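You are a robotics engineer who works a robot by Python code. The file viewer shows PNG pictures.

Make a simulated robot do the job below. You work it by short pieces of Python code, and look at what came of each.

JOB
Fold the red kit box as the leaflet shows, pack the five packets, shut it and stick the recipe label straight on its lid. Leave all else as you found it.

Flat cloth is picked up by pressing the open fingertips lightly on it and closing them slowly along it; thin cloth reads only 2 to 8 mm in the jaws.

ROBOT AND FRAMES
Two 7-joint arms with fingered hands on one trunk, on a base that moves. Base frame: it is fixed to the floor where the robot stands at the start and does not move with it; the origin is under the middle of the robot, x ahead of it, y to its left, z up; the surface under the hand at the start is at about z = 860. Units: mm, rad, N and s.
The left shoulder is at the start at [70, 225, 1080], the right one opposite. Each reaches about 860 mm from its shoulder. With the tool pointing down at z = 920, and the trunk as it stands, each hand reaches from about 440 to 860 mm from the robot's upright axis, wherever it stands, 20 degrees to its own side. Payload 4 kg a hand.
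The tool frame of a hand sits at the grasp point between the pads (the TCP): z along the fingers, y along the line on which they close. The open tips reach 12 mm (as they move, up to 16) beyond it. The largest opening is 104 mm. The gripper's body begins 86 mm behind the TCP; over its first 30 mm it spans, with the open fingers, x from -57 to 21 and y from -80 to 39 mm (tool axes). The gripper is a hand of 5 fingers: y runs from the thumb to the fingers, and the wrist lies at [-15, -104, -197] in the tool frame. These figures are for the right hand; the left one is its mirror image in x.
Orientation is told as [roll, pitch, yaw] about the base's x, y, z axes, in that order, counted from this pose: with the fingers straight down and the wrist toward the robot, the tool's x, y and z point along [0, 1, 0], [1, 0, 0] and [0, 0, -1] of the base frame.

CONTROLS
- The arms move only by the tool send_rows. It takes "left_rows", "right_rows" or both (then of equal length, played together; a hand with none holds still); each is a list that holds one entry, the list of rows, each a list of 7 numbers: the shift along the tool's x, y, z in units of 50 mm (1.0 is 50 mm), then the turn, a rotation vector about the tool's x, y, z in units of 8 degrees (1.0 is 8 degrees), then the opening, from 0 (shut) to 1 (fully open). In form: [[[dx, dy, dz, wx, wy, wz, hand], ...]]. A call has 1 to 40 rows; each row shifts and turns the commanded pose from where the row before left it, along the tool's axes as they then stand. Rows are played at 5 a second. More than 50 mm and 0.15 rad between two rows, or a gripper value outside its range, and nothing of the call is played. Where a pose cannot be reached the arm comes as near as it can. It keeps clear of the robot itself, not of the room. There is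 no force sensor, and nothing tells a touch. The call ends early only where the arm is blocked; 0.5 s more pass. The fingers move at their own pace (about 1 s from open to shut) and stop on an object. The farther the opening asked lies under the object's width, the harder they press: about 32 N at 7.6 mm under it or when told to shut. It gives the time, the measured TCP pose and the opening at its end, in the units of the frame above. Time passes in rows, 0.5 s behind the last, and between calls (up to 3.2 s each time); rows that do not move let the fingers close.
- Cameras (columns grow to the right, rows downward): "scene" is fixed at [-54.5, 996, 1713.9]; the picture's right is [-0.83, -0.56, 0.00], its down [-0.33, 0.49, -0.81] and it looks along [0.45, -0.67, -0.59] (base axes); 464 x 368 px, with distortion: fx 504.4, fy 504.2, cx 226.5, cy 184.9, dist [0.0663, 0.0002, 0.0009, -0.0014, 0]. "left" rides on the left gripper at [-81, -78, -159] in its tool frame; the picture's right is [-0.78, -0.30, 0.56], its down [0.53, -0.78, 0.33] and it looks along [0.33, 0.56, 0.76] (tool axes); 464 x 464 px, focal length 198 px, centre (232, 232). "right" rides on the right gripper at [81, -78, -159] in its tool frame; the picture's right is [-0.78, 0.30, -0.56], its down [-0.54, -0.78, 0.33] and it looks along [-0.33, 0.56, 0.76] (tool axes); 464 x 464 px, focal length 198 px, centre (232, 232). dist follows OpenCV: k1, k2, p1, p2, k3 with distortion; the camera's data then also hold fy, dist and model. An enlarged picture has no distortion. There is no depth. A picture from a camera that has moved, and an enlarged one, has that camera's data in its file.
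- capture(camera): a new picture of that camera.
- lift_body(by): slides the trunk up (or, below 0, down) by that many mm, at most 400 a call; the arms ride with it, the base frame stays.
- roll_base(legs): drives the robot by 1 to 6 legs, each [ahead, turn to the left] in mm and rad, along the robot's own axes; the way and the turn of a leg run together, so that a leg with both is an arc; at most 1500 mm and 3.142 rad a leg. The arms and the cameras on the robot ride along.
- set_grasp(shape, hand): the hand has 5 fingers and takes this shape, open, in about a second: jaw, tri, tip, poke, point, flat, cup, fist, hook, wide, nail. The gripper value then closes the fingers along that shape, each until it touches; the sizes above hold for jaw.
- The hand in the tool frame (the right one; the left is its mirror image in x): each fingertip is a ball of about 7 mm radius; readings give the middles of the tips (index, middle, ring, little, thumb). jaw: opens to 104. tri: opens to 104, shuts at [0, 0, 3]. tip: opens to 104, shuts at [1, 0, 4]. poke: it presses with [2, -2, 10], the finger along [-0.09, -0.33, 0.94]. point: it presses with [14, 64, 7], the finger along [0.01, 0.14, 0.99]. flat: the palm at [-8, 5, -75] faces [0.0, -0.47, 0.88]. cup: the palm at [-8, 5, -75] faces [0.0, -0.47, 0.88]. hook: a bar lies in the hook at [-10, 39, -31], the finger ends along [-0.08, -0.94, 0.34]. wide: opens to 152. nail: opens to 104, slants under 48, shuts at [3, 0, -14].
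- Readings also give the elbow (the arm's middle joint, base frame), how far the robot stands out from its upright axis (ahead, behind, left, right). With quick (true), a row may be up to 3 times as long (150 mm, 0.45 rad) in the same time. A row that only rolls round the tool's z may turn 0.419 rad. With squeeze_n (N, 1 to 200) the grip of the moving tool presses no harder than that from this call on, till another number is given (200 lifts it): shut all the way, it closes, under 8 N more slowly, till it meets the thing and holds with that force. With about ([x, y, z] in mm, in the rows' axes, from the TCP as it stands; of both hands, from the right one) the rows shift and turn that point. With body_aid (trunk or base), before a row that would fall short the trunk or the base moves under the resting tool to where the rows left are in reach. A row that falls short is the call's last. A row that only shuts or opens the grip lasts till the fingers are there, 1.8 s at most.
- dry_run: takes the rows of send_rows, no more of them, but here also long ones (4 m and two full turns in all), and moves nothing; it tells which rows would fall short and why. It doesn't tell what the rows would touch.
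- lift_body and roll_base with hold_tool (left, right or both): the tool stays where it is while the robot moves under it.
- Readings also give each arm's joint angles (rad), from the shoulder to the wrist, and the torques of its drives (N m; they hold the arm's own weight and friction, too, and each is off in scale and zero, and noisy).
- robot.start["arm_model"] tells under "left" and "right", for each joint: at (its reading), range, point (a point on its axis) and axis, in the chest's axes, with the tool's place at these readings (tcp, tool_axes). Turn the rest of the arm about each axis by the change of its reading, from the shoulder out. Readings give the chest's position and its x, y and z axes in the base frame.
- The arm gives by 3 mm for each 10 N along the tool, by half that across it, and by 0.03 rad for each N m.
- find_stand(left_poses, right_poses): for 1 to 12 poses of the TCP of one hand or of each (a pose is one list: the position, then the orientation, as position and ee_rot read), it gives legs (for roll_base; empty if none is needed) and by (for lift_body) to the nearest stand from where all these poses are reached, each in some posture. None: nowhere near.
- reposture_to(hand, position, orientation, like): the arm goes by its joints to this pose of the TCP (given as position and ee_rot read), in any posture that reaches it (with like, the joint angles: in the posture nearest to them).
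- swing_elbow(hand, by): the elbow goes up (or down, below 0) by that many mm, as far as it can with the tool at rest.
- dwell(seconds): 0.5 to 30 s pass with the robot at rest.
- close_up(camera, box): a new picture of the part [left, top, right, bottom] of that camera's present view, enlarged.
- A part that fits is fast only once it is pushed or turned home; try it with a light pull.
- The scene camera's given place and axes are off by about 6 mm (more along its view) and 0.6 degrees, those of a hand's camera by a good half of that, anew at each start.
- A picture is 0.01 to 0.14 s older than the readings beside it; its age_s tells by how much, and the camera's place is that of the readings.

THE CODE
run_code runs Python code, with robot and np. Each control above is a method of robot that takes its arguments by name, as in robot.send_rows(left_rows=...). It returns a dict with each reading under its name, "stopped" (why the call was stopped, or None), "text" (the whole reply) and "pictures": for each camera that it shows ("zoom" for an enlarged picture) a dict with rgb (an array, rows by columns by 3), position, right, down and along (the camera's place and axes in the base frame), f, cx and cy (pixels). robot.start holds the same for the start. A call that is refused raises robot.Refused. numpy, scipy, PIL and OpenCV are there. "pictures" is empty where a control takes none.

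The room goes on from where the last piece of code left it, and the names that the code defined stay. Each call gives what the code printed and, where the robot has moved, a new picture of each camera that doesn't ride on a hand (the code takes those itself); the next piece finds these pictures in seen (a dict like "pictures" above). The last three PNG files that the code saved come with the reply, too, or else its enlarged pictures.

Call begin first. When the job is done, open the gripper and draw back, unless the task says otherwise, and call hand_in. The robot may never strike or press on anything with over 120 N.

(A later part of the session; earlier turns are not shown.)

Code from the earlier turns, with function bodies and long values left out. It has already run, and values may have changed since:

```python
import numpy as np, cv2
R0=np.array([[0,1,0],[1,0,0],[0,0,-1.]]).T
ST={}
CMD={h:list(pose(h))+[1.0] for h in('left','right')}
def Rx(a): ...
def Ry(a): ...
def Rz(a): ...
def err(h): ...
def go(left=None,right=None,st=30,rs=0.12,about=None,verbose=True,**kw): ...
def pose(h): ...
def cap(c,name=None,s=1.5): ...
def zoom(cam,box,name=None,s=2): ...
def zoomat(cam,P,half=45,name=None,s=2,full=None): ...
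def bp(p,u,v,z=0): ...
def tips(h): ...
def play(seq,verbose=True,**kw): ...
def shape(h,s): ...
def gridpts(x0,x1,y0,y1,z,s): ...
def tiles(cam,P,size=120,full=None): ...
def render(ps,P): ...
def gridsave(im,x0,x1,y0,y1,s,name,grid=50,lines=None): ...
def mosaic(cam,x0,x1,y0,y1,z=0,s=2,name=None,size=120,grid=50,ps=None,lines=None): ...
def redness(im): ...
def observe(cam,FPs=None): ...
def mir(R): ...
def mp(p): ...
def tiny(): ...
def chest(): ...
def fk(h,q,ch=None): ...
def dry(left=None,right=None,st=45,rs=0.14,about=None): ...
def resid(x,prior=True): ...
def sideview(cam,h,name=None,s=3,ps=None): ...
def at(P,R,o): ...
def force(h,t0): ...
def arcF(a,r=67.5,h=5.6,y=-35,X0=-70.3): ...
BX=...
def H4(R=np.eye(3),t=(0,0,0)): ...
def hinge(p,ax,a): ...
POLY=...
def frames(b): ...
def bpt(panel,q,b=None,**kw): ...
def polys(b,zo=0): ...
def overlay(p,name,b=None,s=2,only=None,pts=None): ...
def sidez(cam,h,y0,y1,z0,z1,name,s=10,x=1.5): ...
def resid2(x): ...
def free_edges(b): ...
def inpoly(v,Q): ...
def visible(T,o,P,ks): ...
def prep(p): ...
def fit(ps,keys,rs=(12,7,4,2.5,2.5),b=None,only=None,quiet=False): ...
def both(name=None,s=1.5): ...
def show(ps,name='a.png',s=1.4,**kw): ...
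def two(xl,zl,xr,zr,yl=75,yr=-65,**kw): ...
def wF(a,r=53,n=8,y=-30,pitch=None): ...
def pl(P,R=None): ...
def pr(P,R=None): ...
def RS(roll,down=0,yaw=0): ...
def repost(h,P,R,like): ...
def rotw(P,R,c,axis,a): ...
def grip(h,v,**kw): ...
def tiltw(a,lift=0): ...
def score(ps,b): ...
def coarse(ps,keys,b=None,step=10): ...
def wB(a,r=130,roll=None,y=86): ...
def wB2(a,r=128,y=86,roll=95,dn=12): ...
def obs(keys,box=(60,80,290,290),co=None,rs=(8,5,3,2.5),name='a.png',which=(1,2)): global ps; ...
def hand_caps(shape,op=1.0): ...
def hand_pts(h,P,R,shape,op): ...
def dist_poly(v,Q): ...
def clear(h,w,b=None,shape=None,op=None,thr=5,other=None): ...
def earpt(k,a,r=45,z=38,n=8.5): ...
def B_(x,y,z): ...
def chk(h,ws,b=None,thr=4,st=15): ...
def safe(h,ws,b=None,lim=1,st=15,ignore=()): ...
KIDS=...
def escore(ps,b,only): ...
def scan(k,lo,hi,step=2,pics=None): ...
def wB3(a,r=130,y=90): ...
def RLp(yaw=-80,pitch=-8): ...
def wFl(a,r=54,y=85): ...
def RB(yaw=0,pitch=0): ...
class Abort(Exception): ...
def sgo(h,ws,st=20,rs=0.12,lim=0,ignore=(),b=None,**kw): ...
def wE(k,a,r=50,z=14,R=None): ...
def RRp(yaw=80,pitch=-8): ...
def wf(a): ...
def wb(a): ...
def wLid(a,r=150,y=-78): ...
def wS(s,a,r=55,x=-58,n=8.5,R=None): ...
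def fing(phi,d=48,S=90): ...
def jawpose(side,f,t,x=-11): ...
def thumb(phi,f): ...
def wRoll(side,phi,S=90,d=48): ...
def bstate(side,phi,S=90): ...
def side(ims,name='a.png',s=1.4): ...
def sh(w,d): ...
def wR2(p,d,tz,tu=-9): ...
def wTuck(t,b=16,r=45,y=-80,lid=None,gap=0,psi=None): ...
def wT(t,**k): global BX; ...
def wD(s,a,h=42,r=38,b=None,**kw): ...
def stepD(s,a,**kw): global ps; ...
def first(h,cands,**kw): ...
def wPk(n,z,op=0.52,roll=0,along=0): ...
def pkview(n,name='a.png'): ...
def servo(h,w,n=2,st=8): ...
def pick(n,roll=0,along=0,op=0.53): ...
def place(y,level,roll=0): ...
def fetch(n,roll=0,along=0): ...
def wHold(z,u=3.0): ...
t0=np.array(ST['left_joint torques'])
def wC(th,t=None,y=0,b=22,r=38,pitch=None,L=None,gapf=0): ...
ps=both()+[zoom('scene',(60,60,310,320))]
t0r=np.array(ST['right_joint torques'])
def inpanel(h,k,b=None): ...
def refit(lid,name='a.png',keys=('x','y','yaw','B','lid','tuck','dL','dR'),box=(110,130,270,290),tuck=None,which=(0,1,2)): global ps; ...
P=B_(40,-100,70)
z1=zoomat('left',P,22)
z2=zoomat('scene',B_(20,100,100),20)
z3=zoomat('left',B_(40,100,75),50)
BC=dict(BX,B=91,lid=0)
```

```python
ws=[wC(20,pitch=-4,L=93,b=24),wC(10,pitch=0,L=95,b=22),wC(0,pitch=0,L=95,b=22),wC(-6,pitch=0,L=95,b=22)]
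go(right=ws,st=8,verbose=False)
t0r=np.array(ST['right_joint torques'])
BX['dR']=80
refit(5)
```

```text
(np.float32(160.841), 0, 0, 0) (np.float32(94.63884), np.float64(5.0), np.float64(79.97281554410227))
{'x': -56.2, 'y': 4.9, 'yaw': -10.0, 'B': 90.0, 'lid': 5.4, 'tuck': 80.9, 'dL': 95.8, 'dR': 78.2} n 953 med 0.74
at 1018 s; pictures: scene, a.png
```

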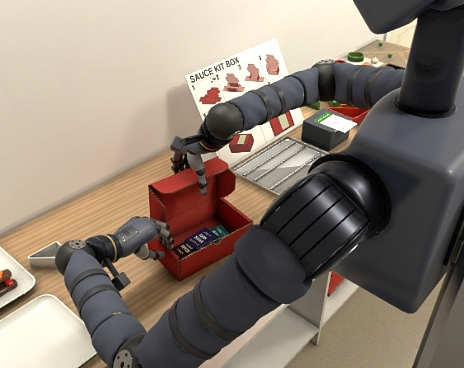

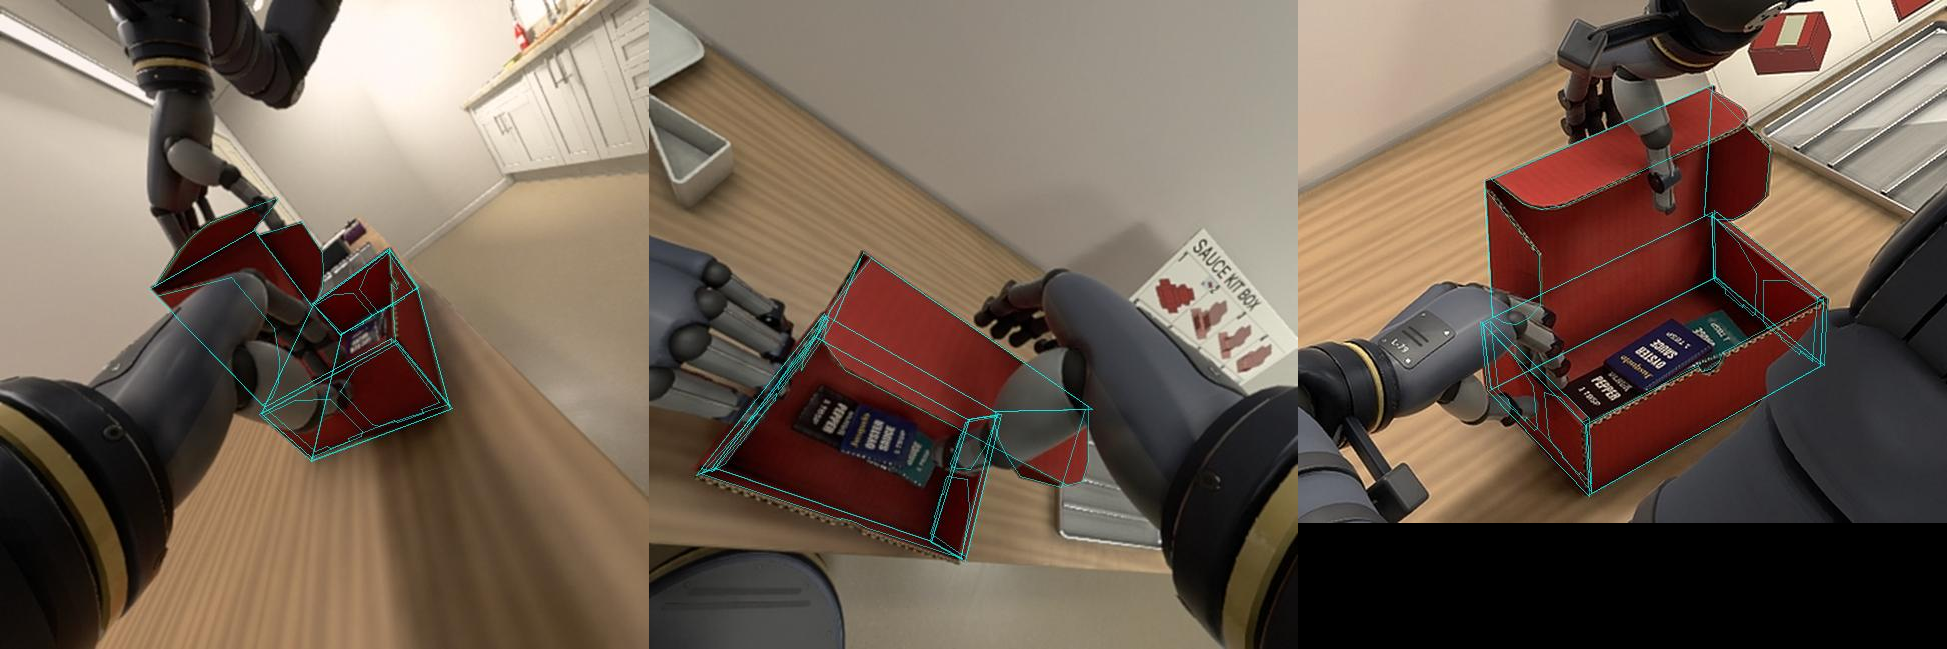

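```python
P0,R_,o=CMD['right']
Rp=RB(10,0)
# fingertip (middle, at tool [-11,7.5,3.7] when shut) to push the front wall
def wPush(x,z=52,y=-80): return (B_(x,y,z)-Rp@[-11,7.5,3.7],Rp,0.0)
route=[(P0+[3,0,65],R_,o),(B_(-90,-80,240),Rp,0.3),(wPush(-100,130)),wPush(-92)]
print(safe('right',route))
for x in (-92,-80,-76): print(x,clear('right',wPush(x),thr=8))
```

```text
CLEARANCE {'thumb-tuck': (-3, 1, 30)}
False
-92 ring-F:3 mid-F:4 ring-s1R:6 ring-s2R:6 idx-F:7 lit-SR:7 ring-SR:7 ring-eFR:8
-80 ring-F:-7 mid-F:-6 idx-F:-4 ring-s1R:-2 ring-s2R:-2 lit-SR:0 ring-eFR:1 lit-F:2 lit-s1R:2 ring-SR:3 lit-eFR:4 lit-s2R:5
-76 mid-F:-9 ring-F:-6 idx-F:-6 lit-SR:-3 ring-s1R:-3 ring-s2R:-3 lit-F:0 lit-s1R:0 lit-eFR:1 ring-eFR:1 ring-SR:3 lit-s2R:4
at 1018 s; pictures: scene
```

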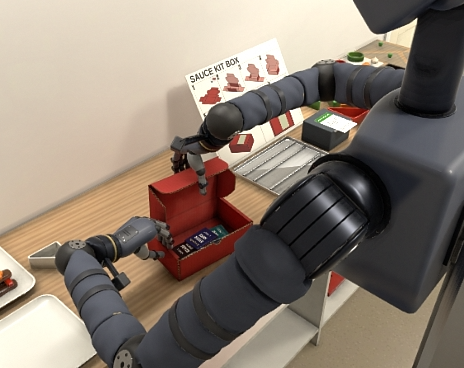

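```python
Rp=RB(5,-28)
def wPush(x,z=50,y=-72): return (B_(x,y,z)-Rp@[-11,7.5,3.7],Rp,0.0)
route=[(P0+[-4,0,0],R_,0.92),(P0+[-4,0,65],R_,0.92),(B_(-90,-80,240),Rp,0.3),(wPush(-95,130)),wPush(-86)]
for x in (-86,-80,-76): print(x,clear('right',wPush(x),thr=8))
if safe('right',route,lim=0):
    go(right=route,st=25,verbose=False); print(err('right'))
    t0r=np.array(ST['right_joint torques'])
    go(right=[wPush(-76+20)],st=4,verbose=False); print(err('right'),np.round(force('right',t0r),1))
    go(right=[wPush(-80)],st=10,verbose=False)
    BX['yaw']+=4; BX['x']+=8
    refit(5)
```

```text
-86 mid-F:8
-80 ring-F:2 mid-F:2 idx-F:3
-76 ring-F:-2 mid-F:-2 idx-F:-1 lit-SR:5 lit-F:6 lit-eFR:7 ring-s1R:7 ring-s2R:7
right hand would fall short: row 7 (row 7: joint 4, 6 at its end (1 is at the shoulder); short by 12.0 mm and 0.035 rad; another posture of the arm reaches the last pose; with body_aid the robot looks for a place from which the rows are in reach)
at 1018 s; pictures: scene
```

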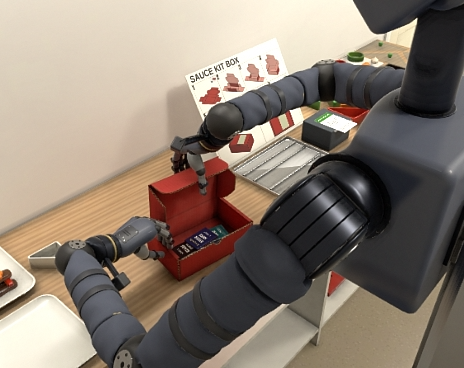

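```python
print(ST['right_joint angles'])
for yaw,pit in [(5,-15),(20,-15),(30,-20),(15,-8),(5,0)]:
    Rp=RB(yaw,pit)
    route=[(P0+[-4,0,0],R_,0.92),(P0+[-4,0,60],R_,0.92),(B_(-80,-80,230),RB(yaw,0),0.5),(wPush(-95,130)),wPush(-90,z=54)]
    print(yaw,pit,safe('right',route,lim=0),dry(right=route+[wPush(-56,z=54)]),clear('right',wPush(-80,z=54),thr=4))
```

```text
[1.318, 0.323, -1.524, 1.834, 0.681, -1.651, 1.628]
5 -15 True ok ring-F:-1 mid-F:-1 idx-F:0
20 -15 True ok ring-F:-3 mid-F:-1 lit-F:0 lit-SR:0 lit-eFR:2 lit-s1R:2 lit-s2R:3
30 -20 True ok ring-F:-4 lit-F:-3 lit-SR:-3 lit-s1R:-2 lit-eFR:-1 lit-s2R:-1 mid-F:0
15 -8 True ok ring-F:-4 mid-F:-3 lit-SR:0 lit-F:1 idx-F:2 lit-eFR:3 lit-s1R:3 lit-s2R:3
5 0 True ok ring-F:-5 mid-F:-5 idx-F:-3 lit-SR:3 lit-F:4
at 1018 s; pictures: scene
```

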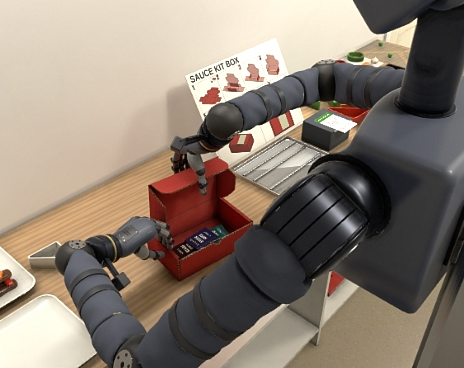

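```python
Rp=RB(5,-15)
route=[(P0+[-4,0,0],R_,0.92),(P0+[-4,0,60],R_,0.92),(B_(-80,-80,230),RB(5,0),0.5),(wPush(-95,130)),wPush(-90,z=54)]
sgo('right',route,st=25)
t0r=np.array(ST['right_joint torques'])
go(right=[wPush(-58,z=54)],st=4,verbose=False); print(err('right'),np.round(force('right',t0r),1))
go(right=[wPush(-80,z=54),wPush(-90,z=120)],st=15,verbose=False)
BX['yaw']+=5; BX['x']+=10
refit(5)
```

```text
(array([ 0.09, -0.49,  2.07]), array([ 0.09, -0.19,  0.07])) [-2.8 -1.7  0.6]
(np.float32(134.2523), 8, 4, 4) (np.float32(103.3909), np.float64(11.0), np.float64(74.88988423016193))
{'x': -40.1, 'y': 8.8, 'yaw': -2.1, 'B': 88.6, 'lid': 14.3, 'tuck': 72.1, 'dL': 98.1, 'dR': 87.3} n 1023 med 0.78
at 1027 s; pictures: scene, a.png
```

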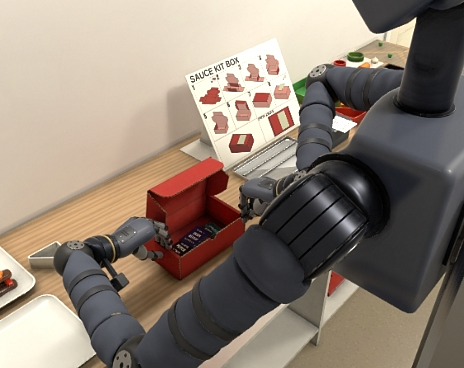

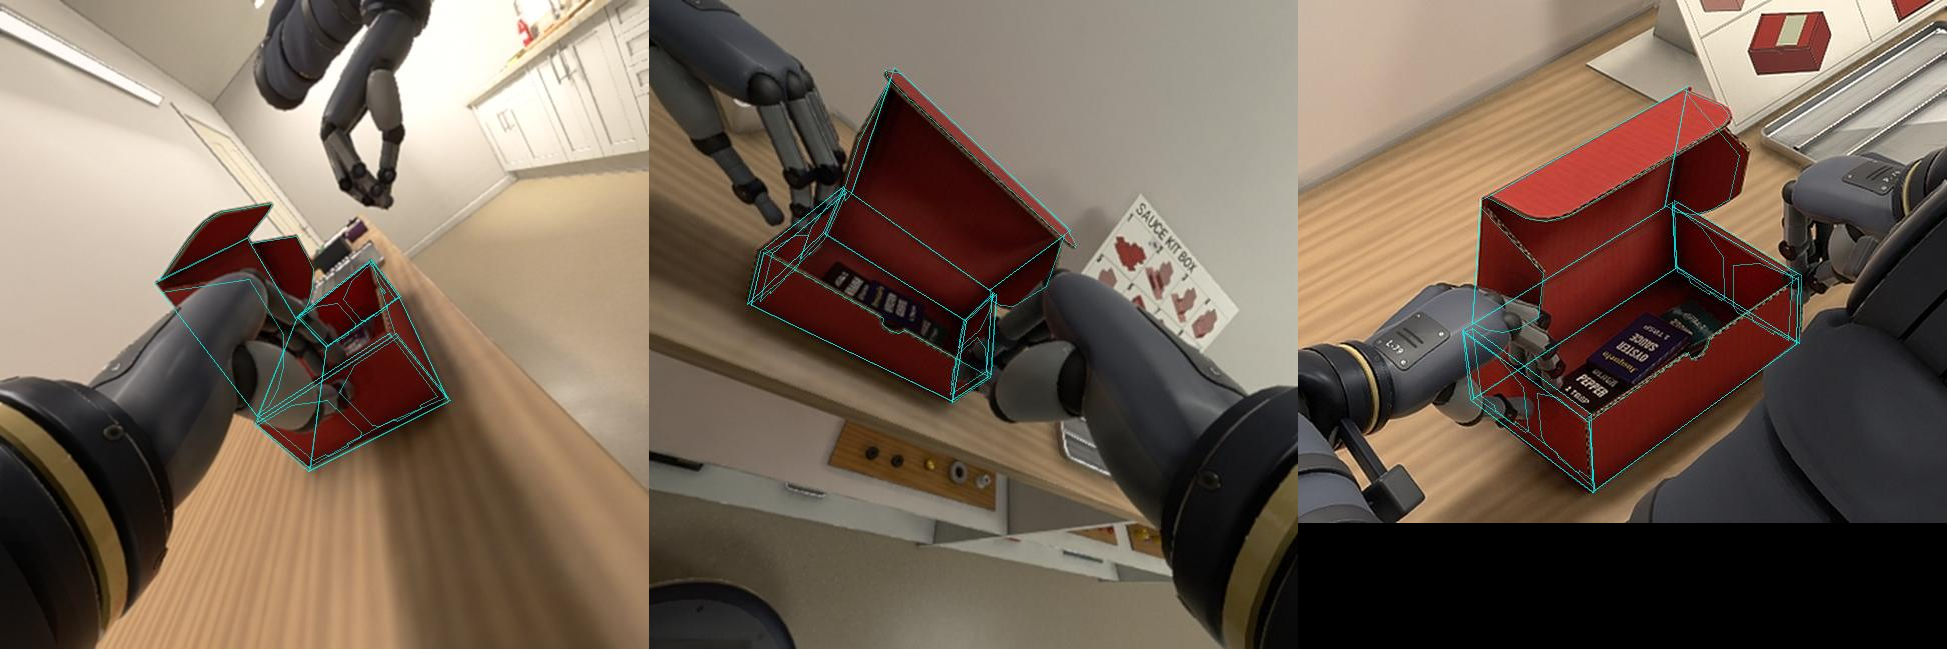

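```python
BX.update(y=5.4,x=-41.5,B=91,lid=8,dR=78,tuck=76,dL=96)
fit(ps,['x','y','yaw','B','lid','tuck','dL','dR'],rs=(5,3,2.5))
show(ps,'a.png')
print(inpanel('left','base'))
def wIdx(th,hf,yf,yaw,pitch,L,gap=0,roll=0):
    bb=dict(BC,lid=th); Bm=frames(bb)['base'][:3,:3]
    f=bpt('lid',(133.5+hf,yf,-8.4-gap),b=bb); R=Bm@Rz(yaw)@Ry(pitch)@Rx(roll)@R0
    return (f-R@[6,L/2,3.7],R,float((L-14.5)/104))
def wF(th,a,h=88,r=32,hf=106,yf=-62,gap=0,gapt=0):
    bb=dict(BC,lid=th,dR=a); Bm=frames(bb)['base'][:3,:3]
    f=bpt('lid',(133.5+hf,yf,-8.4-gap),b=bb); T=bpt('dR',(133.5+h,-(97+r),-8.4-gapt),b=bb); d=Bm.T@(f-T)
    L=np.sqrt(d@d-36); hz=np.sqrt(d[0]**2+d[1]**2-36)
    yaw=np.degrees(np.arctan2(d[1],d[0])-np.arctan2(6,hz)); pitch=-np.degrees(np.arctan2(d[2],hz))
    return wIdx(th,hf,yf,yaw,pitch,L,gap),(round(yaw),round(pitch),round(L))
BC=dict(BX,B=91,lid=0)
for th,a in [(8,78),(12,92),(20,92),(30,92),(40,92),(50,92)]:
    w,i=wF(th,a); print(th,a,i,np.round(w[0]),clear('right',w,dict(BC,lid=th,dR=a),thr=4))
```

```text
{'x': -40.2, 'y': 7.9, 'yaw': -2.5, 'B': 89.7, 'lid': 12.6, 'tuck': 72.8, 'dL': 97.5, 'dR': 80.7} n 1020 med 0.77
[[-26.6 103.9  77.3]
 [ -9.3 104.6  77.1]
 [  6.1 105.3  79.4]
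 [ 22.4 110.9  91.9]
 [-20.4 126.   61.6]]
8 78 (50, -21, 65) [ -3. -84. 164.] idx-lid:0 thumb-dR:1 idx-tuck:3
12 92 (44, -26, 61) [-11. -80. 162.] idx-lid:0 thumb-dR:1 idx-tuck:4
20 92 (47, -31, 61) [-23. -79. 156.] idx-lid:0 thumb-dR:1
30 92 (52, -37, 61) [-38. -79. 147.] idx-lid:0 thumb-dR:1
40 92 (58, -41, 61) [-50. -79. 135.] idx-lid:0 thumb-dR:2
50 92 (67, -45, 61) [-60. -78. 121.] idx-lid:0 thumb-dR:2
at 1027 s; pictures: a.png
```

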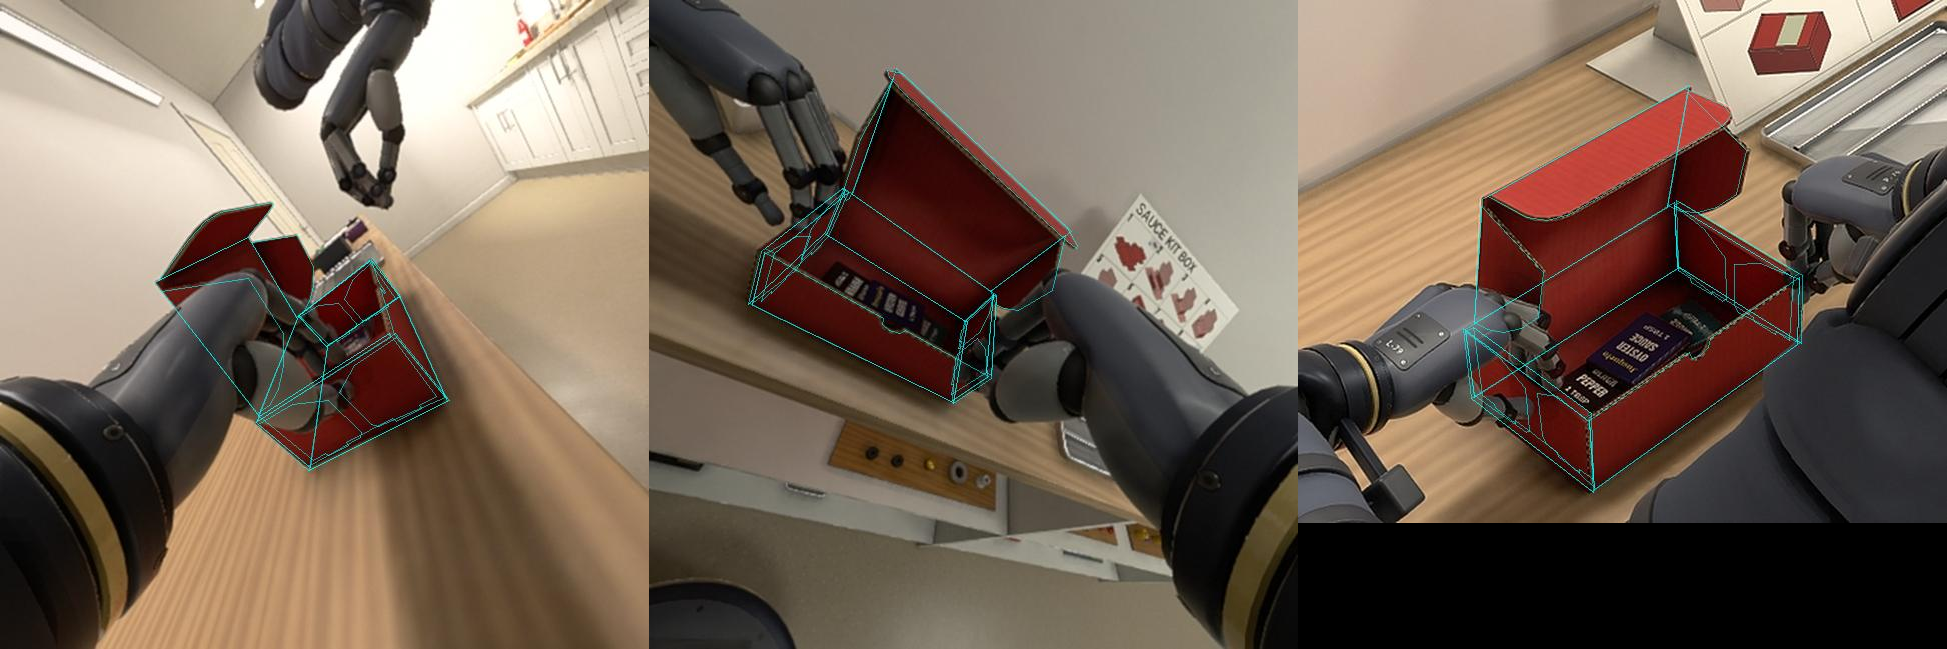

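```python
FK=dict(h=93,r=31,hf=102,yf=-45)
for th,a in [(11,78),(14,94),(20,94),(30,94),(40,94),(48,94)]:
    w,i=wF(th,a,**FK); print(th,a,i,np.round(w[0]),clear('right',w,dict(BC,lid=th,dR=a),thr=4))
wa,ia=wF(11,78,gap=7,gapt=8,**FK); print(ia)
app=[(B_(-90,-110,200),RB(20,-5),0.5),(wa[0]+[-15,-15,65],wa[1],wa[2]),wa]
print(safe('right',app))
P1=[wF(th,a,**FK)[0] for th,a in [(11,78),(14,94),(20,94),(30,94),(40,94),(48,94)]]
y48,p48,L48=wF(48,94,**FK)[1]
TRN=[(48,102,-45,y48,p48,L48+14),(48,103,-42,y48-8,-18,100),(48,105,-30,40,-3,104),(48,107,-10,15,0,104),(48,107.5,6,0,0,95)]
for a in TRN: print(a,clear('right',wIdx(*a),dict(BC,lid=48,dR=88,tuck=74),thr=5))
P2=[wIdx(*a) for a in TRN]
PATH2=[(48,60),(48,72),(50,85),(53,98),(56,106),(60,106),(66,106)]
P3=[wC(th,t) for th,t in PATH2]
for (th,t),w in zip(PATH2,P3): print(th,t,np.round(w[0]),round(w[2],2),np.round(w[1][:,2],2),clear('right',w,dict(BC,lid=th,dR=88,tuck=max(t,74)),thr=3))
print(dry(right=app+P1+P2+P3))
```

```text
11 78 (58, -12, 77) [ -6. -74. 164.] idx-lid:0 thumb-dR:1
14 94 (53, -16, 71) [-13. -70. 162.] idx-lid:0 thumb-dR:1
20 94 (55, -19, 71) [-22. -70. 157.] idx-lid:0 thumb-dR:1
30 94 (58, -23, 71) [-36. -69. 148.] idx-lid:0 thumb-dR:1
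40 94 (62, -28, 71) [-49. -69. 136.] idx-lid:0 thumb-dR:1
48 94 (66, -31, 71) [-57. -68. 125.] idx-lid:0 thumb-dR:1
(58, -12, 86)
True
(48, 102, -45, 66, -31, 85) idx-lid:0
(48, 103, -42, 58, -18, 100) idx-lid:0
(48, 105, -30, 40, -3, 104) idx-lid:0
(48, 107, -10, 15, 0, 104) idx-lid:0 mid-lid:3
(48, 107.5, 6, 0, 0, 95) idx-lid:0 mid-lid:0 ring-lid:3
48 60 [-80.  10. 149.] 0.45 [-0.06  0.   -1.  ] idx-lid:0 mid-lid:0 ring-lid:3
48 72 [-80.  10. 145.] 0.43 [ 0.07 -0.   -1.  ] idx-lid:0 mid-lid:0 ring-lid:3
50 85 [-81.  10. 137.] 0.41 [ 0.25 -0.01 -0.97] idx-lid:0 mid-lid:0 ring-lid:2 thumb-tuck:2
53 98 [-82.  10. 128.] 0.37 [ 0.44 -0.02 -0.9 ] idx-lid:0 mid-lid:0 ring-lid:2 thumb-tuck:2
56 106 [-83.  10. 121.] 0.35 [ 0.57 -0.02 -0.82] idx-lid:0 mid-lid:0 ring-lid:1 thumb-tuck:2
60 106 [-87.  10. 113.] 0.35 [ 0.62 -0.03 -0.78] idx-lid:0 mid-lid:0 ring-lid:1 thumb-tuck:2
66 106 [-91.  10. 101.] 0.35 [ 0.7  -0.03 -0.71] idx-lid:0 mid-lid:0 ring-lid:1 thumb-tuck:2
ok
at 1027 s; pictures: scene
```

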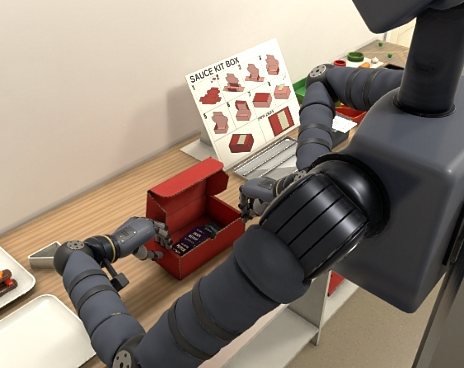

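```python
sgo('right',app,st=25); print(err('right'),ST['right_joint angles'])
t0r=np.array(ST['right_joint torques'])
go(right=[wF(11,78,**FK)[0],wF(14,94,**FK)[0],wF(22,95,**FK)[0]],st=4,verbose=False)
print(err('right'),np.round(force('right',t0r),1))
BX['dR']=93
refit(22)
print(inpanel('right','lid')[0],inpanel('right','dR')[4])
```

```text
(array([0.04, 0.32, 2.12]), array([0.08, 0.15, 0.07])) [1.724, 0.747, -2.138, 1.827, 1.339, -0.253, 0.276]
(array([0.88, 0.38, 1.72]), array([ 0.06,  0.09, -0.03])) [ 8.2  5.  -2.3]
(np.float32(129.94595), 0, 0, 0) (np.float32(93.749405), np.float64(25.0), np.float64(72.84726751454902))
{'x': -40.8, 'y': 8.7, 'yaw': -2.8, 'B': 89.9, 'lid': 23.9, 'tuck': 73.4, 'dL': 99.7, 'dR': 84.5} n 959 med 0.68
[235.9 -49.8  -7.6] [ 228.9 -118.8    2.4]
at 1032 s; pictures: scene, a.png
```

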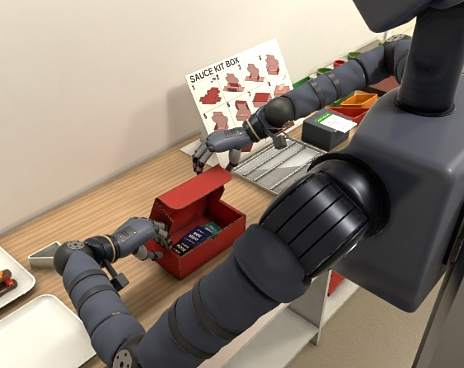

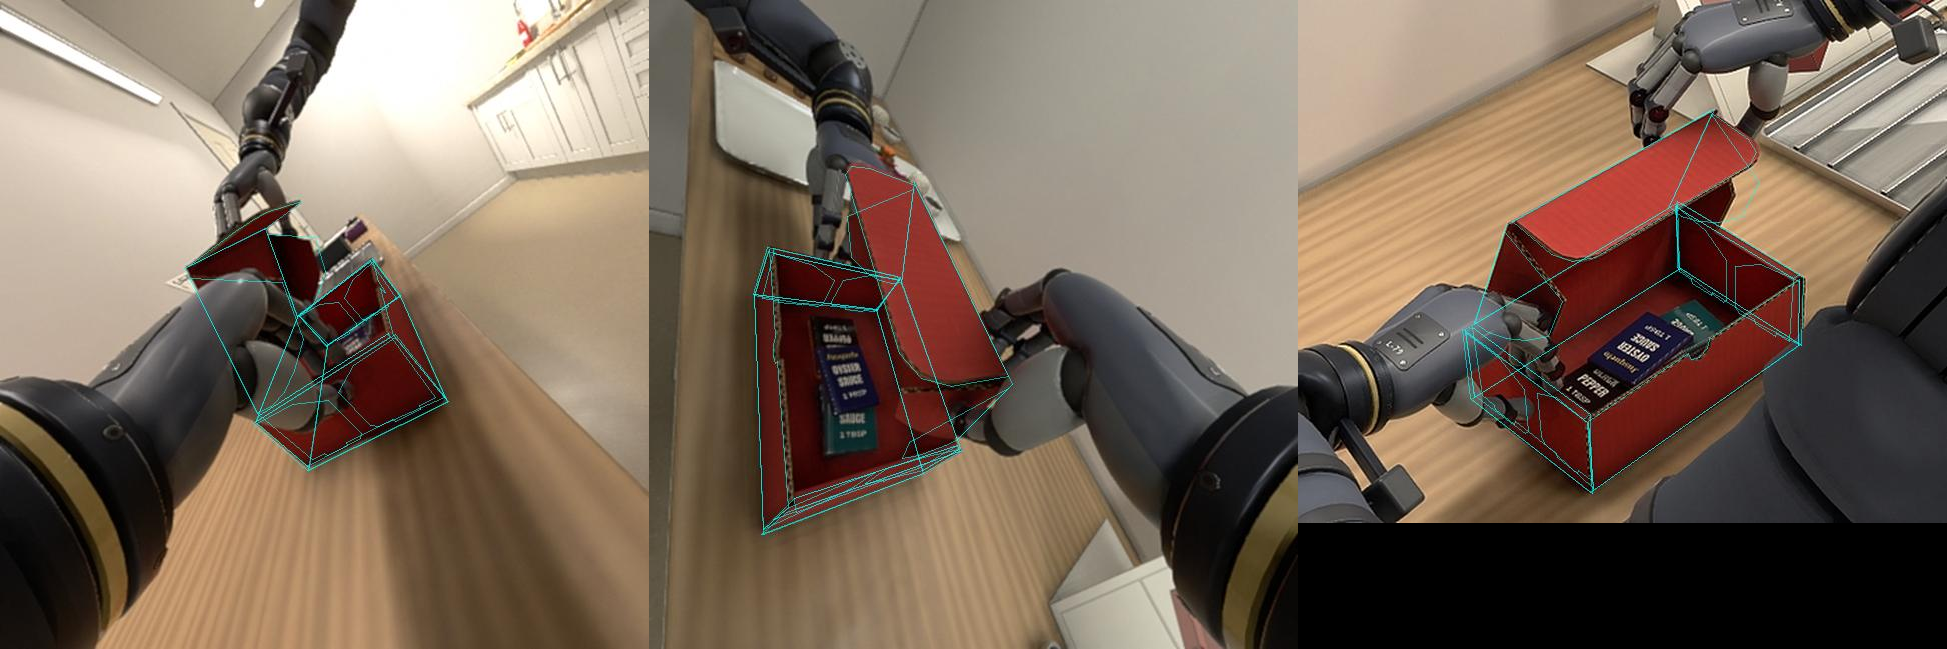

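```python
print(CMD['right'][2]*104,{k:v for k,v in ST.items() if 'right' in k and ('open' in k or 'grip' in k)})
P,R=pose('right'); print(np.round((np.array(tips('right'))-P)@R,1))
BX['dR']=110; fit(ps,['lid','tuck','dL','dR'],rs=(5,3,2.5))
print(inpanel('right','dR')[4])
```

```text
56.009029143913395 {'right_gripper_width': 37.8}
[[  5.8  29.3   3.9]
 [-10.4  26.2   3.4]
 [-26.3  21.8  -0.5]
 [-42.   25.2 -11.7]
 [ -1.2 -26.2   3.4]]
{'lid': 24.0, 'tuck': 73.4, 'dL': 99.7, 'dR': 110.3} n 975 med 0.7
[ 228.9 -117.7   -7.4]
at 1032 s; pictures: none, as the robot has not moved
```

```python
w=wF(24,88,**FK)[0]
go(right=[w],st=4,verbose=False); print(w[2]*104,ST['right_gripper_width'])
t0r=np.array(ST['right_joint torques'])
for th in (30,36):
    w=wF(th,88,**FK)[0]; w=(w[0],w[1],CMD['right'][2])
    go(right=[w],st=4,verbose=False); print(th,w[2]*104,ST['right_gripper_width'],err('right')[0],np.round(force('right',t0r),1))
BX['dR']=95
refit(36)
print(inpanel('right','lid')[0],inpanel('right','dR')[4])
```

```text
58.659152056250875 44.4
30 58.659152056250875 61.5 [ 1.26 -0.23  2.45] [ 3.1  3.4 -1.1]
36 58.659152056250875 48.2 [ 0.94 -0.39  1.79] [ 2.9  2.2 -0. ]
(np.float32(121.25146), 0, 0, 0) (np.float32(97.029274), np.float64(36.0), np.float64(73.37530999168511))
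{'x': -41.1, 'y': 9.0, 'yaw': -2.9, 'B': 91.6, 'lid': 33.7, 'tuck': 73.2, 'dL': 103.1, 'dR': 97.7} n 886 med 0.6
[235.2 -46.7  -8.2] [ 225.6 -120.6   -9.3]
at 1035 s; pictures: scene, a.png
```

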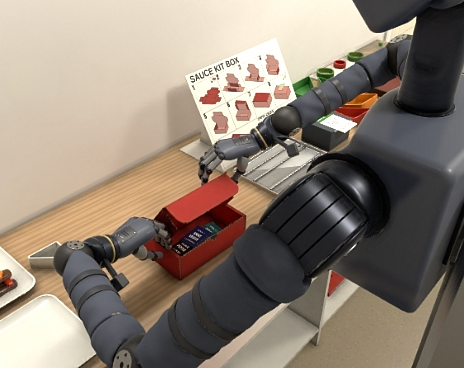

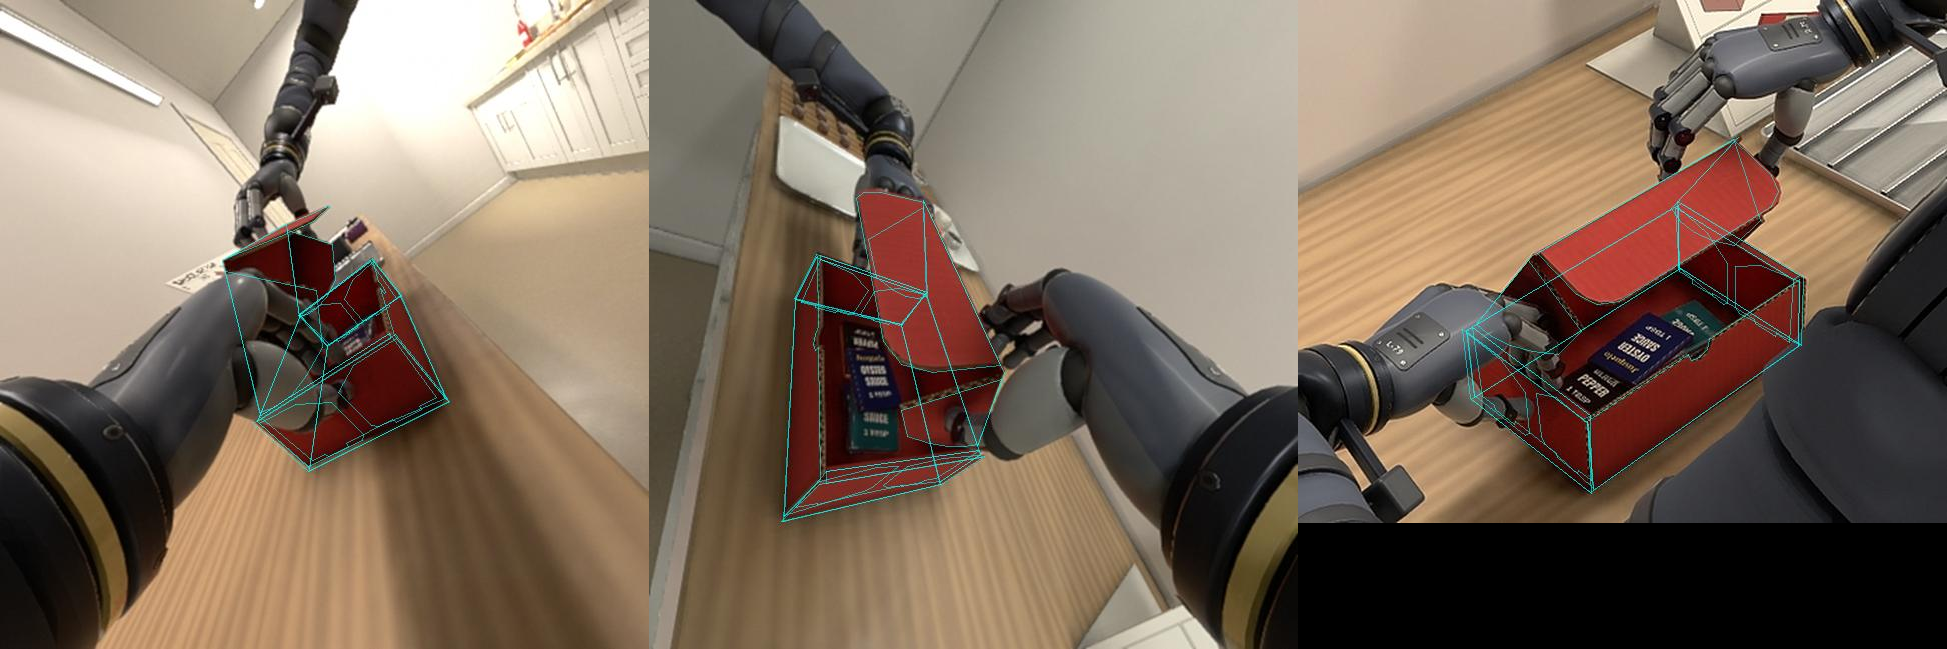

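```python
BC=dict(BX,B=91,lid=0)
for th in (42,50):
    w=wF(th,88,**FK)[0]; w=(w[0],w[1],CMD['right'][2])
    go(right=[w],st=4,verbose=False,squeeze_n=8); print(th,w[2]*104,ST['right_gripper_width'],err('right')[0],np.round(force('right',t0r),1))
print('left',np.round(force('left',t0),1))
refit(49)
print(inpanel('right','lid')[0],inpanel('right','dR')[4])
```

```text
42 58.659152056250875 50.8 [-0.43 -1.25  1.11] [ 5.8  3.8 -0.9]
50 58.659152056250875 51.2 [ 2.26 -1.28  4.19] [ 3.7 -1.1  3.8]
left [-1.9  3.6 13.5]
(np.float32(102.802475), -4, 0, 0) (np.float32(90.55698), np.float64(43.0), np.float64(79.16893810618838))
{'x': -43.9, 'y': 9.4, 'yaw': -4.0, 'B': 91.3, 'lid': 44.6, 'tuck': 73.1, 'dL': 100.4, 'dR': 96.7} n 831 med 0.51
[233.4 -47.   -7.7] [ 222.4 -123.8  -11. ]
at 1038 s; pictures: scene, a.png
```

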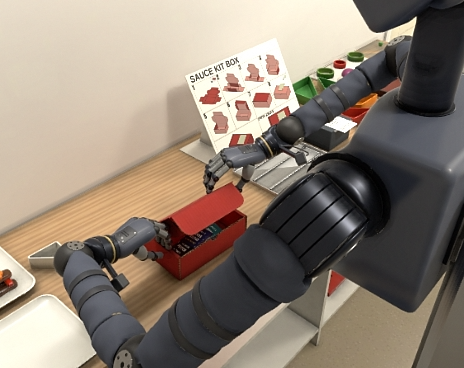

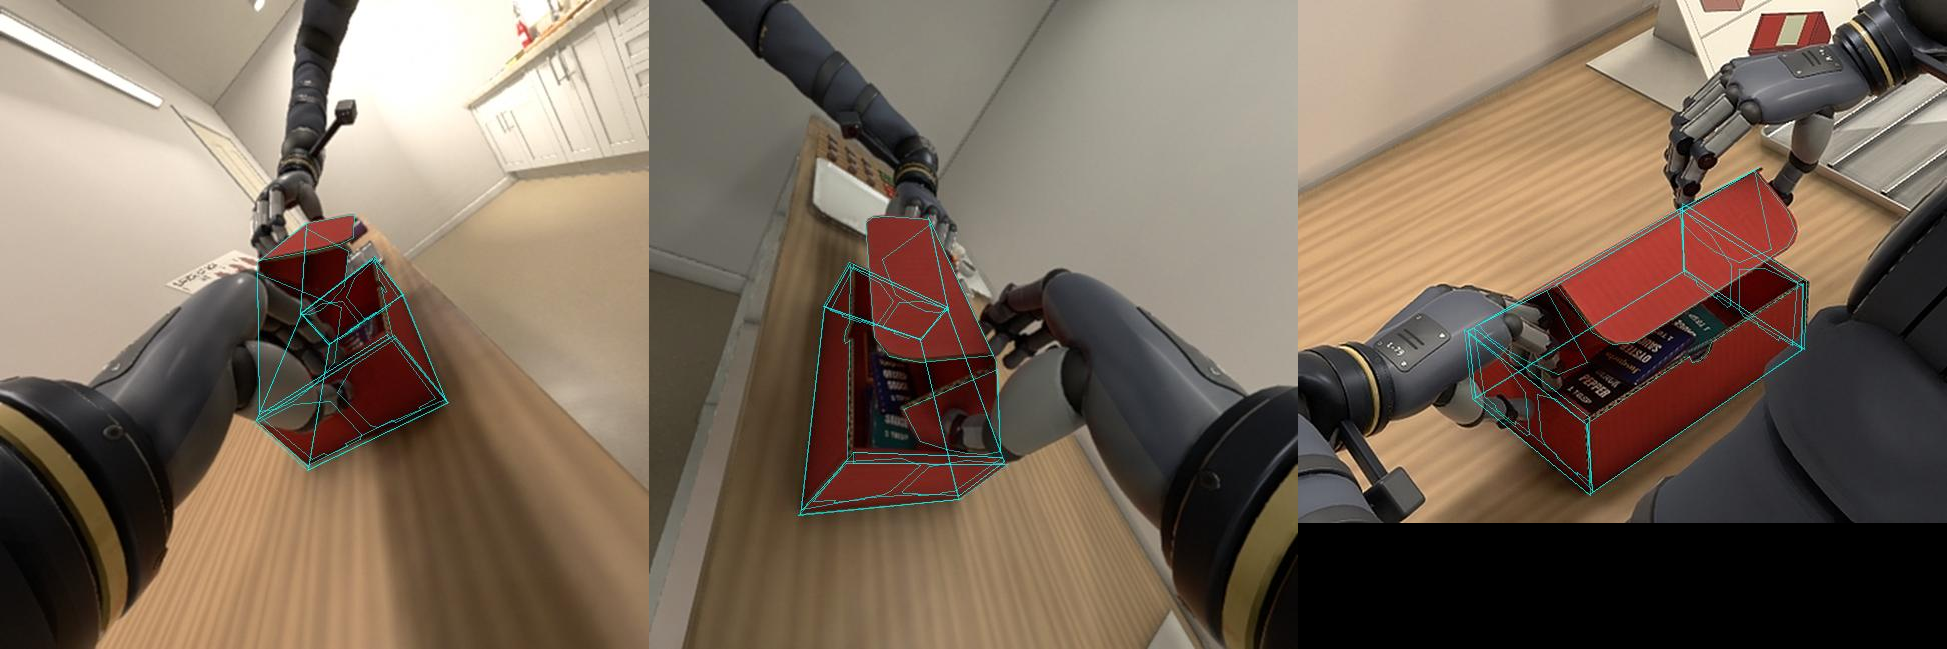

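```python
Pl,Rl=pose('left'); wl=(Pl,Rl,CMD['left'][2])
print(inpanel('left','base'))
for th in (45,50,55,60,65,70,75):
    print(th,[c for c in clear('left',wl,dict(BX,lid=th,dL=100,tuck=100),thr=6).split() if 'lid' in c or 'dL' in c or 'tuck' in c])
pts,rs,ns=hand_pts('left',Pl,Rl,'jaw',wl[2]); Mi=np.linalg.inv(frames(BX)['base']); q=pts@Mi[:3,:3].T+Mi[:3,3]
for p,r,n in zip(q,rs,ns):
    if p[1]-r<101: print(n,np.round(p),r)
z1=zoomat('scene',B_(0,100,95),24); z2=zoomat('left',B_(0,100,85),50)
side([z1,z2],'a.png')
```

```text
[[-26.9 101.8  75.7]
 [ -9.8 103.3  76.1]
 [  5.6 104.4  78.4]
 [ 21.7 110.4  90.9]
 [-21.3 124.4  60.4]]
45 ['ring-dL:3', 'mid-dL:3', 'ring-lid:4', 'idx-dL:4']
50 ['mid-dL:1', 'ring-dL:2', 'ring-lid:3', 'idx-dL:3', 'mid-lid:4']
55 ['mid-dL:0', 'ring-lid:1', 'mid-lid:1', 'ring-dL:1', 'idx-dL:2', 'idx-lid:5']
60 ['mid-dL:-1', 'ring-lid:0', 'mid-lid:0', 'ring-dL:0', 'idx-dL:0', 'idx-lid:1']
65 ['mid-lid:-2', 'mid-dL:-2', 'idx-dL:-1', 'ring-lid:0', 'idx-lid:0', 'ring-dL:0']
70 ['mid-lid:-3', 'idx-dL:-3', 'mid-dL:-3', 'idx-lid:-2', 'ring-lid:0', 'ring-dL:0']
75 ['idx-lid:-3', 'idx-dL:-3', 'mid-lid:-2', 'mid-dL:-2', 'ring-lid:0', 'ring-dL:0']
idx [-26. 107. 116.] 8.0
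idx [-26. 107. 116.] 7.5
idx [-26. 106. 110.] 7.5
idx [-26. 105. 104.] 7.5
idx [-27. 103.  97.] 7.5
idx [-27. 102.  91.] 7.5
idx [-27. 102.  91.] 7.0
idx [-27. 102.  83.] 7.0
idx [-27. 103.  76.] 7.0
mid [ -9. 108. 116.] 8.0
mid [ -9. 108. 116.] 7.5
mid [ -9. 106. 110.] 7.5
mid [ -9. 105. 104.] 7.5
mid [-10. 104.  97.] 7.5
mid [-10. 102.  91.] 7.5
mid [-10. 102.  91.] 7.0
mid [-10. 103.  83.] 7.0
mid [-10. 103.  76.] 7.0
ring [  7. 108. 107.] 7.5
ring [  7. 106. 101.] 7.5
ring [  7. 105.  94.] 7.5
ring [  7. 105.  94.] 7.0
ring [  7. 105.  87.] 7.0
ring [  7. 106.  79.] 7.0
at 1038 s; pictures: a.png
```

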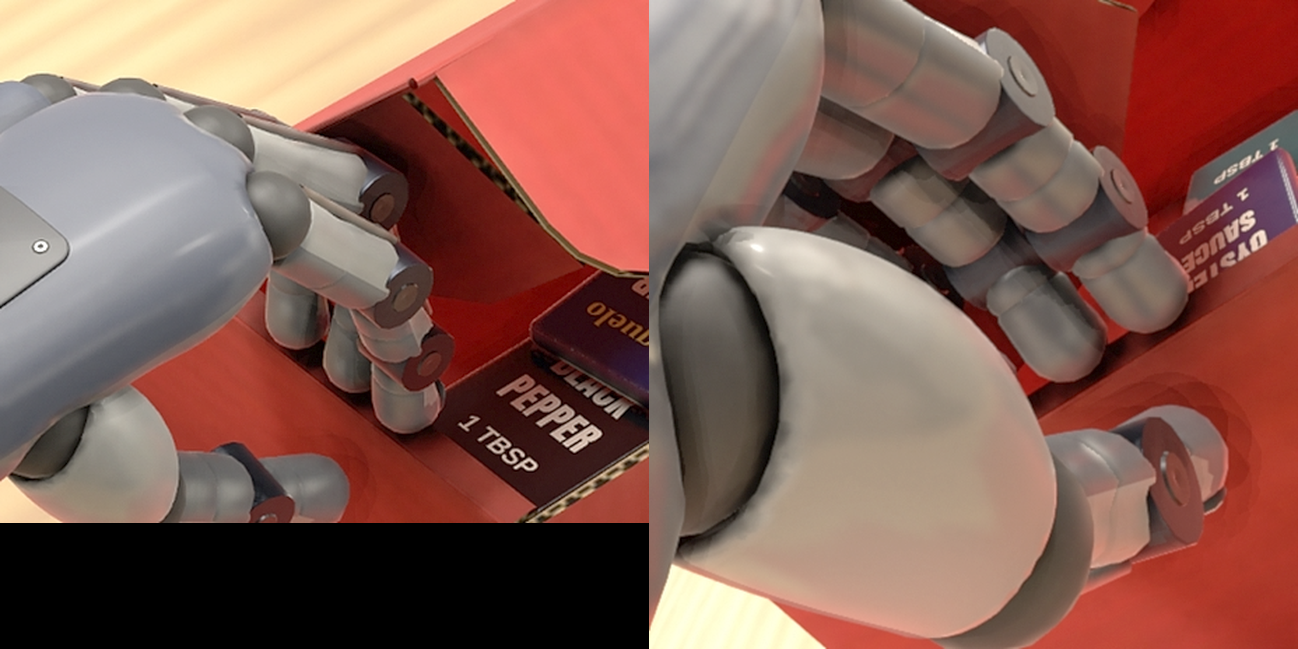

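```python
Bm=frames(BX)['base'][:3,:3]
c=np.array(tips('left'))[1]
def rollL(a,dy):
    Q=Bm@Rx(-a)@Bm.T; P,R,o=CMD['left']; Pa=pose('left')[0]
    return (P+(c+Q@(Pa-c)-Pa)+Bm@[0,dy,0],Q@R,o),(c+Q@(Pa-c)+Bm@[0,dy,0],Q@pose('left')[1],o)
w,wa_=rollL(15,3)
for th in (45,55,65,75,85):
    print(th,clear('left',wa_,dict(BX,lid=th,dL=98,tuck=100),thr=5))
print(dry(left=[rollL(7.5,1.5)[0],w]), ST['left_elbow'] if 'left_elbow' in ST else [k for k in ST])
```

```text
45 idx-SL:0 mid-SL:0 idx-s1L:0 mid-s1L:0 idx-s2L:2 mid-s2L:2 ring-SL:3 ring-s1L:3
55 idx-SL:0 mid-SL:0 idx-s1L:0 mid-s1L:0 idx-s2L:2 mid-s2L:2 ring-SL:3 ring-s1L:3
65 idx-SL:0 mid-SL:0 idx-s1L:0 mid-s1L:0 idx-s2L:2 mid-s2L:2 ring-SL:3 ring-s1L:3 mid-dL:3 idx-dL:4
75 idx-SL:0 mid-SL:0 idx-s1L:0 mid-s1L:0 mid-lid:2 idx-s2L:2 mid-s2L:2 idx-dL:2 mid-dL:2 idx-lid:3 ring-SL:3 ring-s1L:3 ring-lid:4 ring-dL:4
85 idx-SL:0 mid-SL:0 idx-s1L:0 mid-s1L:0 idx-lid:1 mid-lid:1 idx-dL:1 mid-dL:1 idx-s2L:2 mid-s2L:2 ring-SL:3 ring-s1L:3
ok [285.4, 692.9, 1067.9]
at 1038 s; pictures: scene
```

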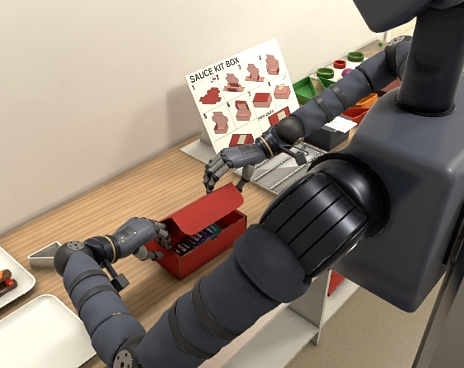

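```python
ws=[rollL(a,a/5)[0] for a in (4,8,12,15)]
go(left=ws,st=5,verbose=False); print(err('left'),np.round(force('left',t0),1))
refit(45,name=None)
print(inpanel('left','base'))
BC=dict(BX,B=91,lid=0)
y48,p48,L48=wF(48,88,**FK)[1]
TRN=[(49,101,-45,y48,p48,L48+12),(49,103,-42,y48-8,-18,100),(49,105,-30,40,-3,104),(49,107,-10,15,0,104),(49,107.5,6,0,0,95)]
P2=[wIdx(*a) for a in TRN]
go(right=P2[:2],st=5,verbose=False,squeeze_n=8); print(ST['right_gripper_width'],err('right'))
refit(46)
print(inpanel('right','lid')[0])
```

```text
(array([-0.11, -0.14,  4.7 ]), array([-0.62, -0.5 ,  0.2 ])) [0.7 2.2 8.1]
(np.float32(98.28216), 0, 0, 0) (np.float32(80.059616), np.float64(48.0), np.float64(73.08577414956278))
{'x': -43.3, 'y': 8.8, 'yaw': -3.9, 'B': 91.2, 'lid': 47.6, 'tuck': 73.3, 'dL': 96.8, 'dR': 95.6} n 782 med 0.59
[[-27.3 103.7  75.5]
 [ -9.8 104.3  75.8]
 [  5.3 107.   76.7]
 [ 21.5 116.   87.2]
 [-21.7 121.8  54.4]]
90.2 (array([ 0.66, -0.67,  3.  ]), array([-0.02,  0.08,  0.02]))
(np.float32(93.15073), 0, 0, 0) (np.float32(72.77395), np.float64(43.0), np.float64(79.27300821007478))
{'x': -42.9, 'y': 7.8, 'yaw': -4.2, 'B': 92.1, 'lid': 43.0, 'tuck': 77.1, 'dL': 97.1, 'dR': 90.3} n 788 med 0.6
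[237.4 -35.4  -7.7]
at 1041 s; pictures: scene, a.png
```

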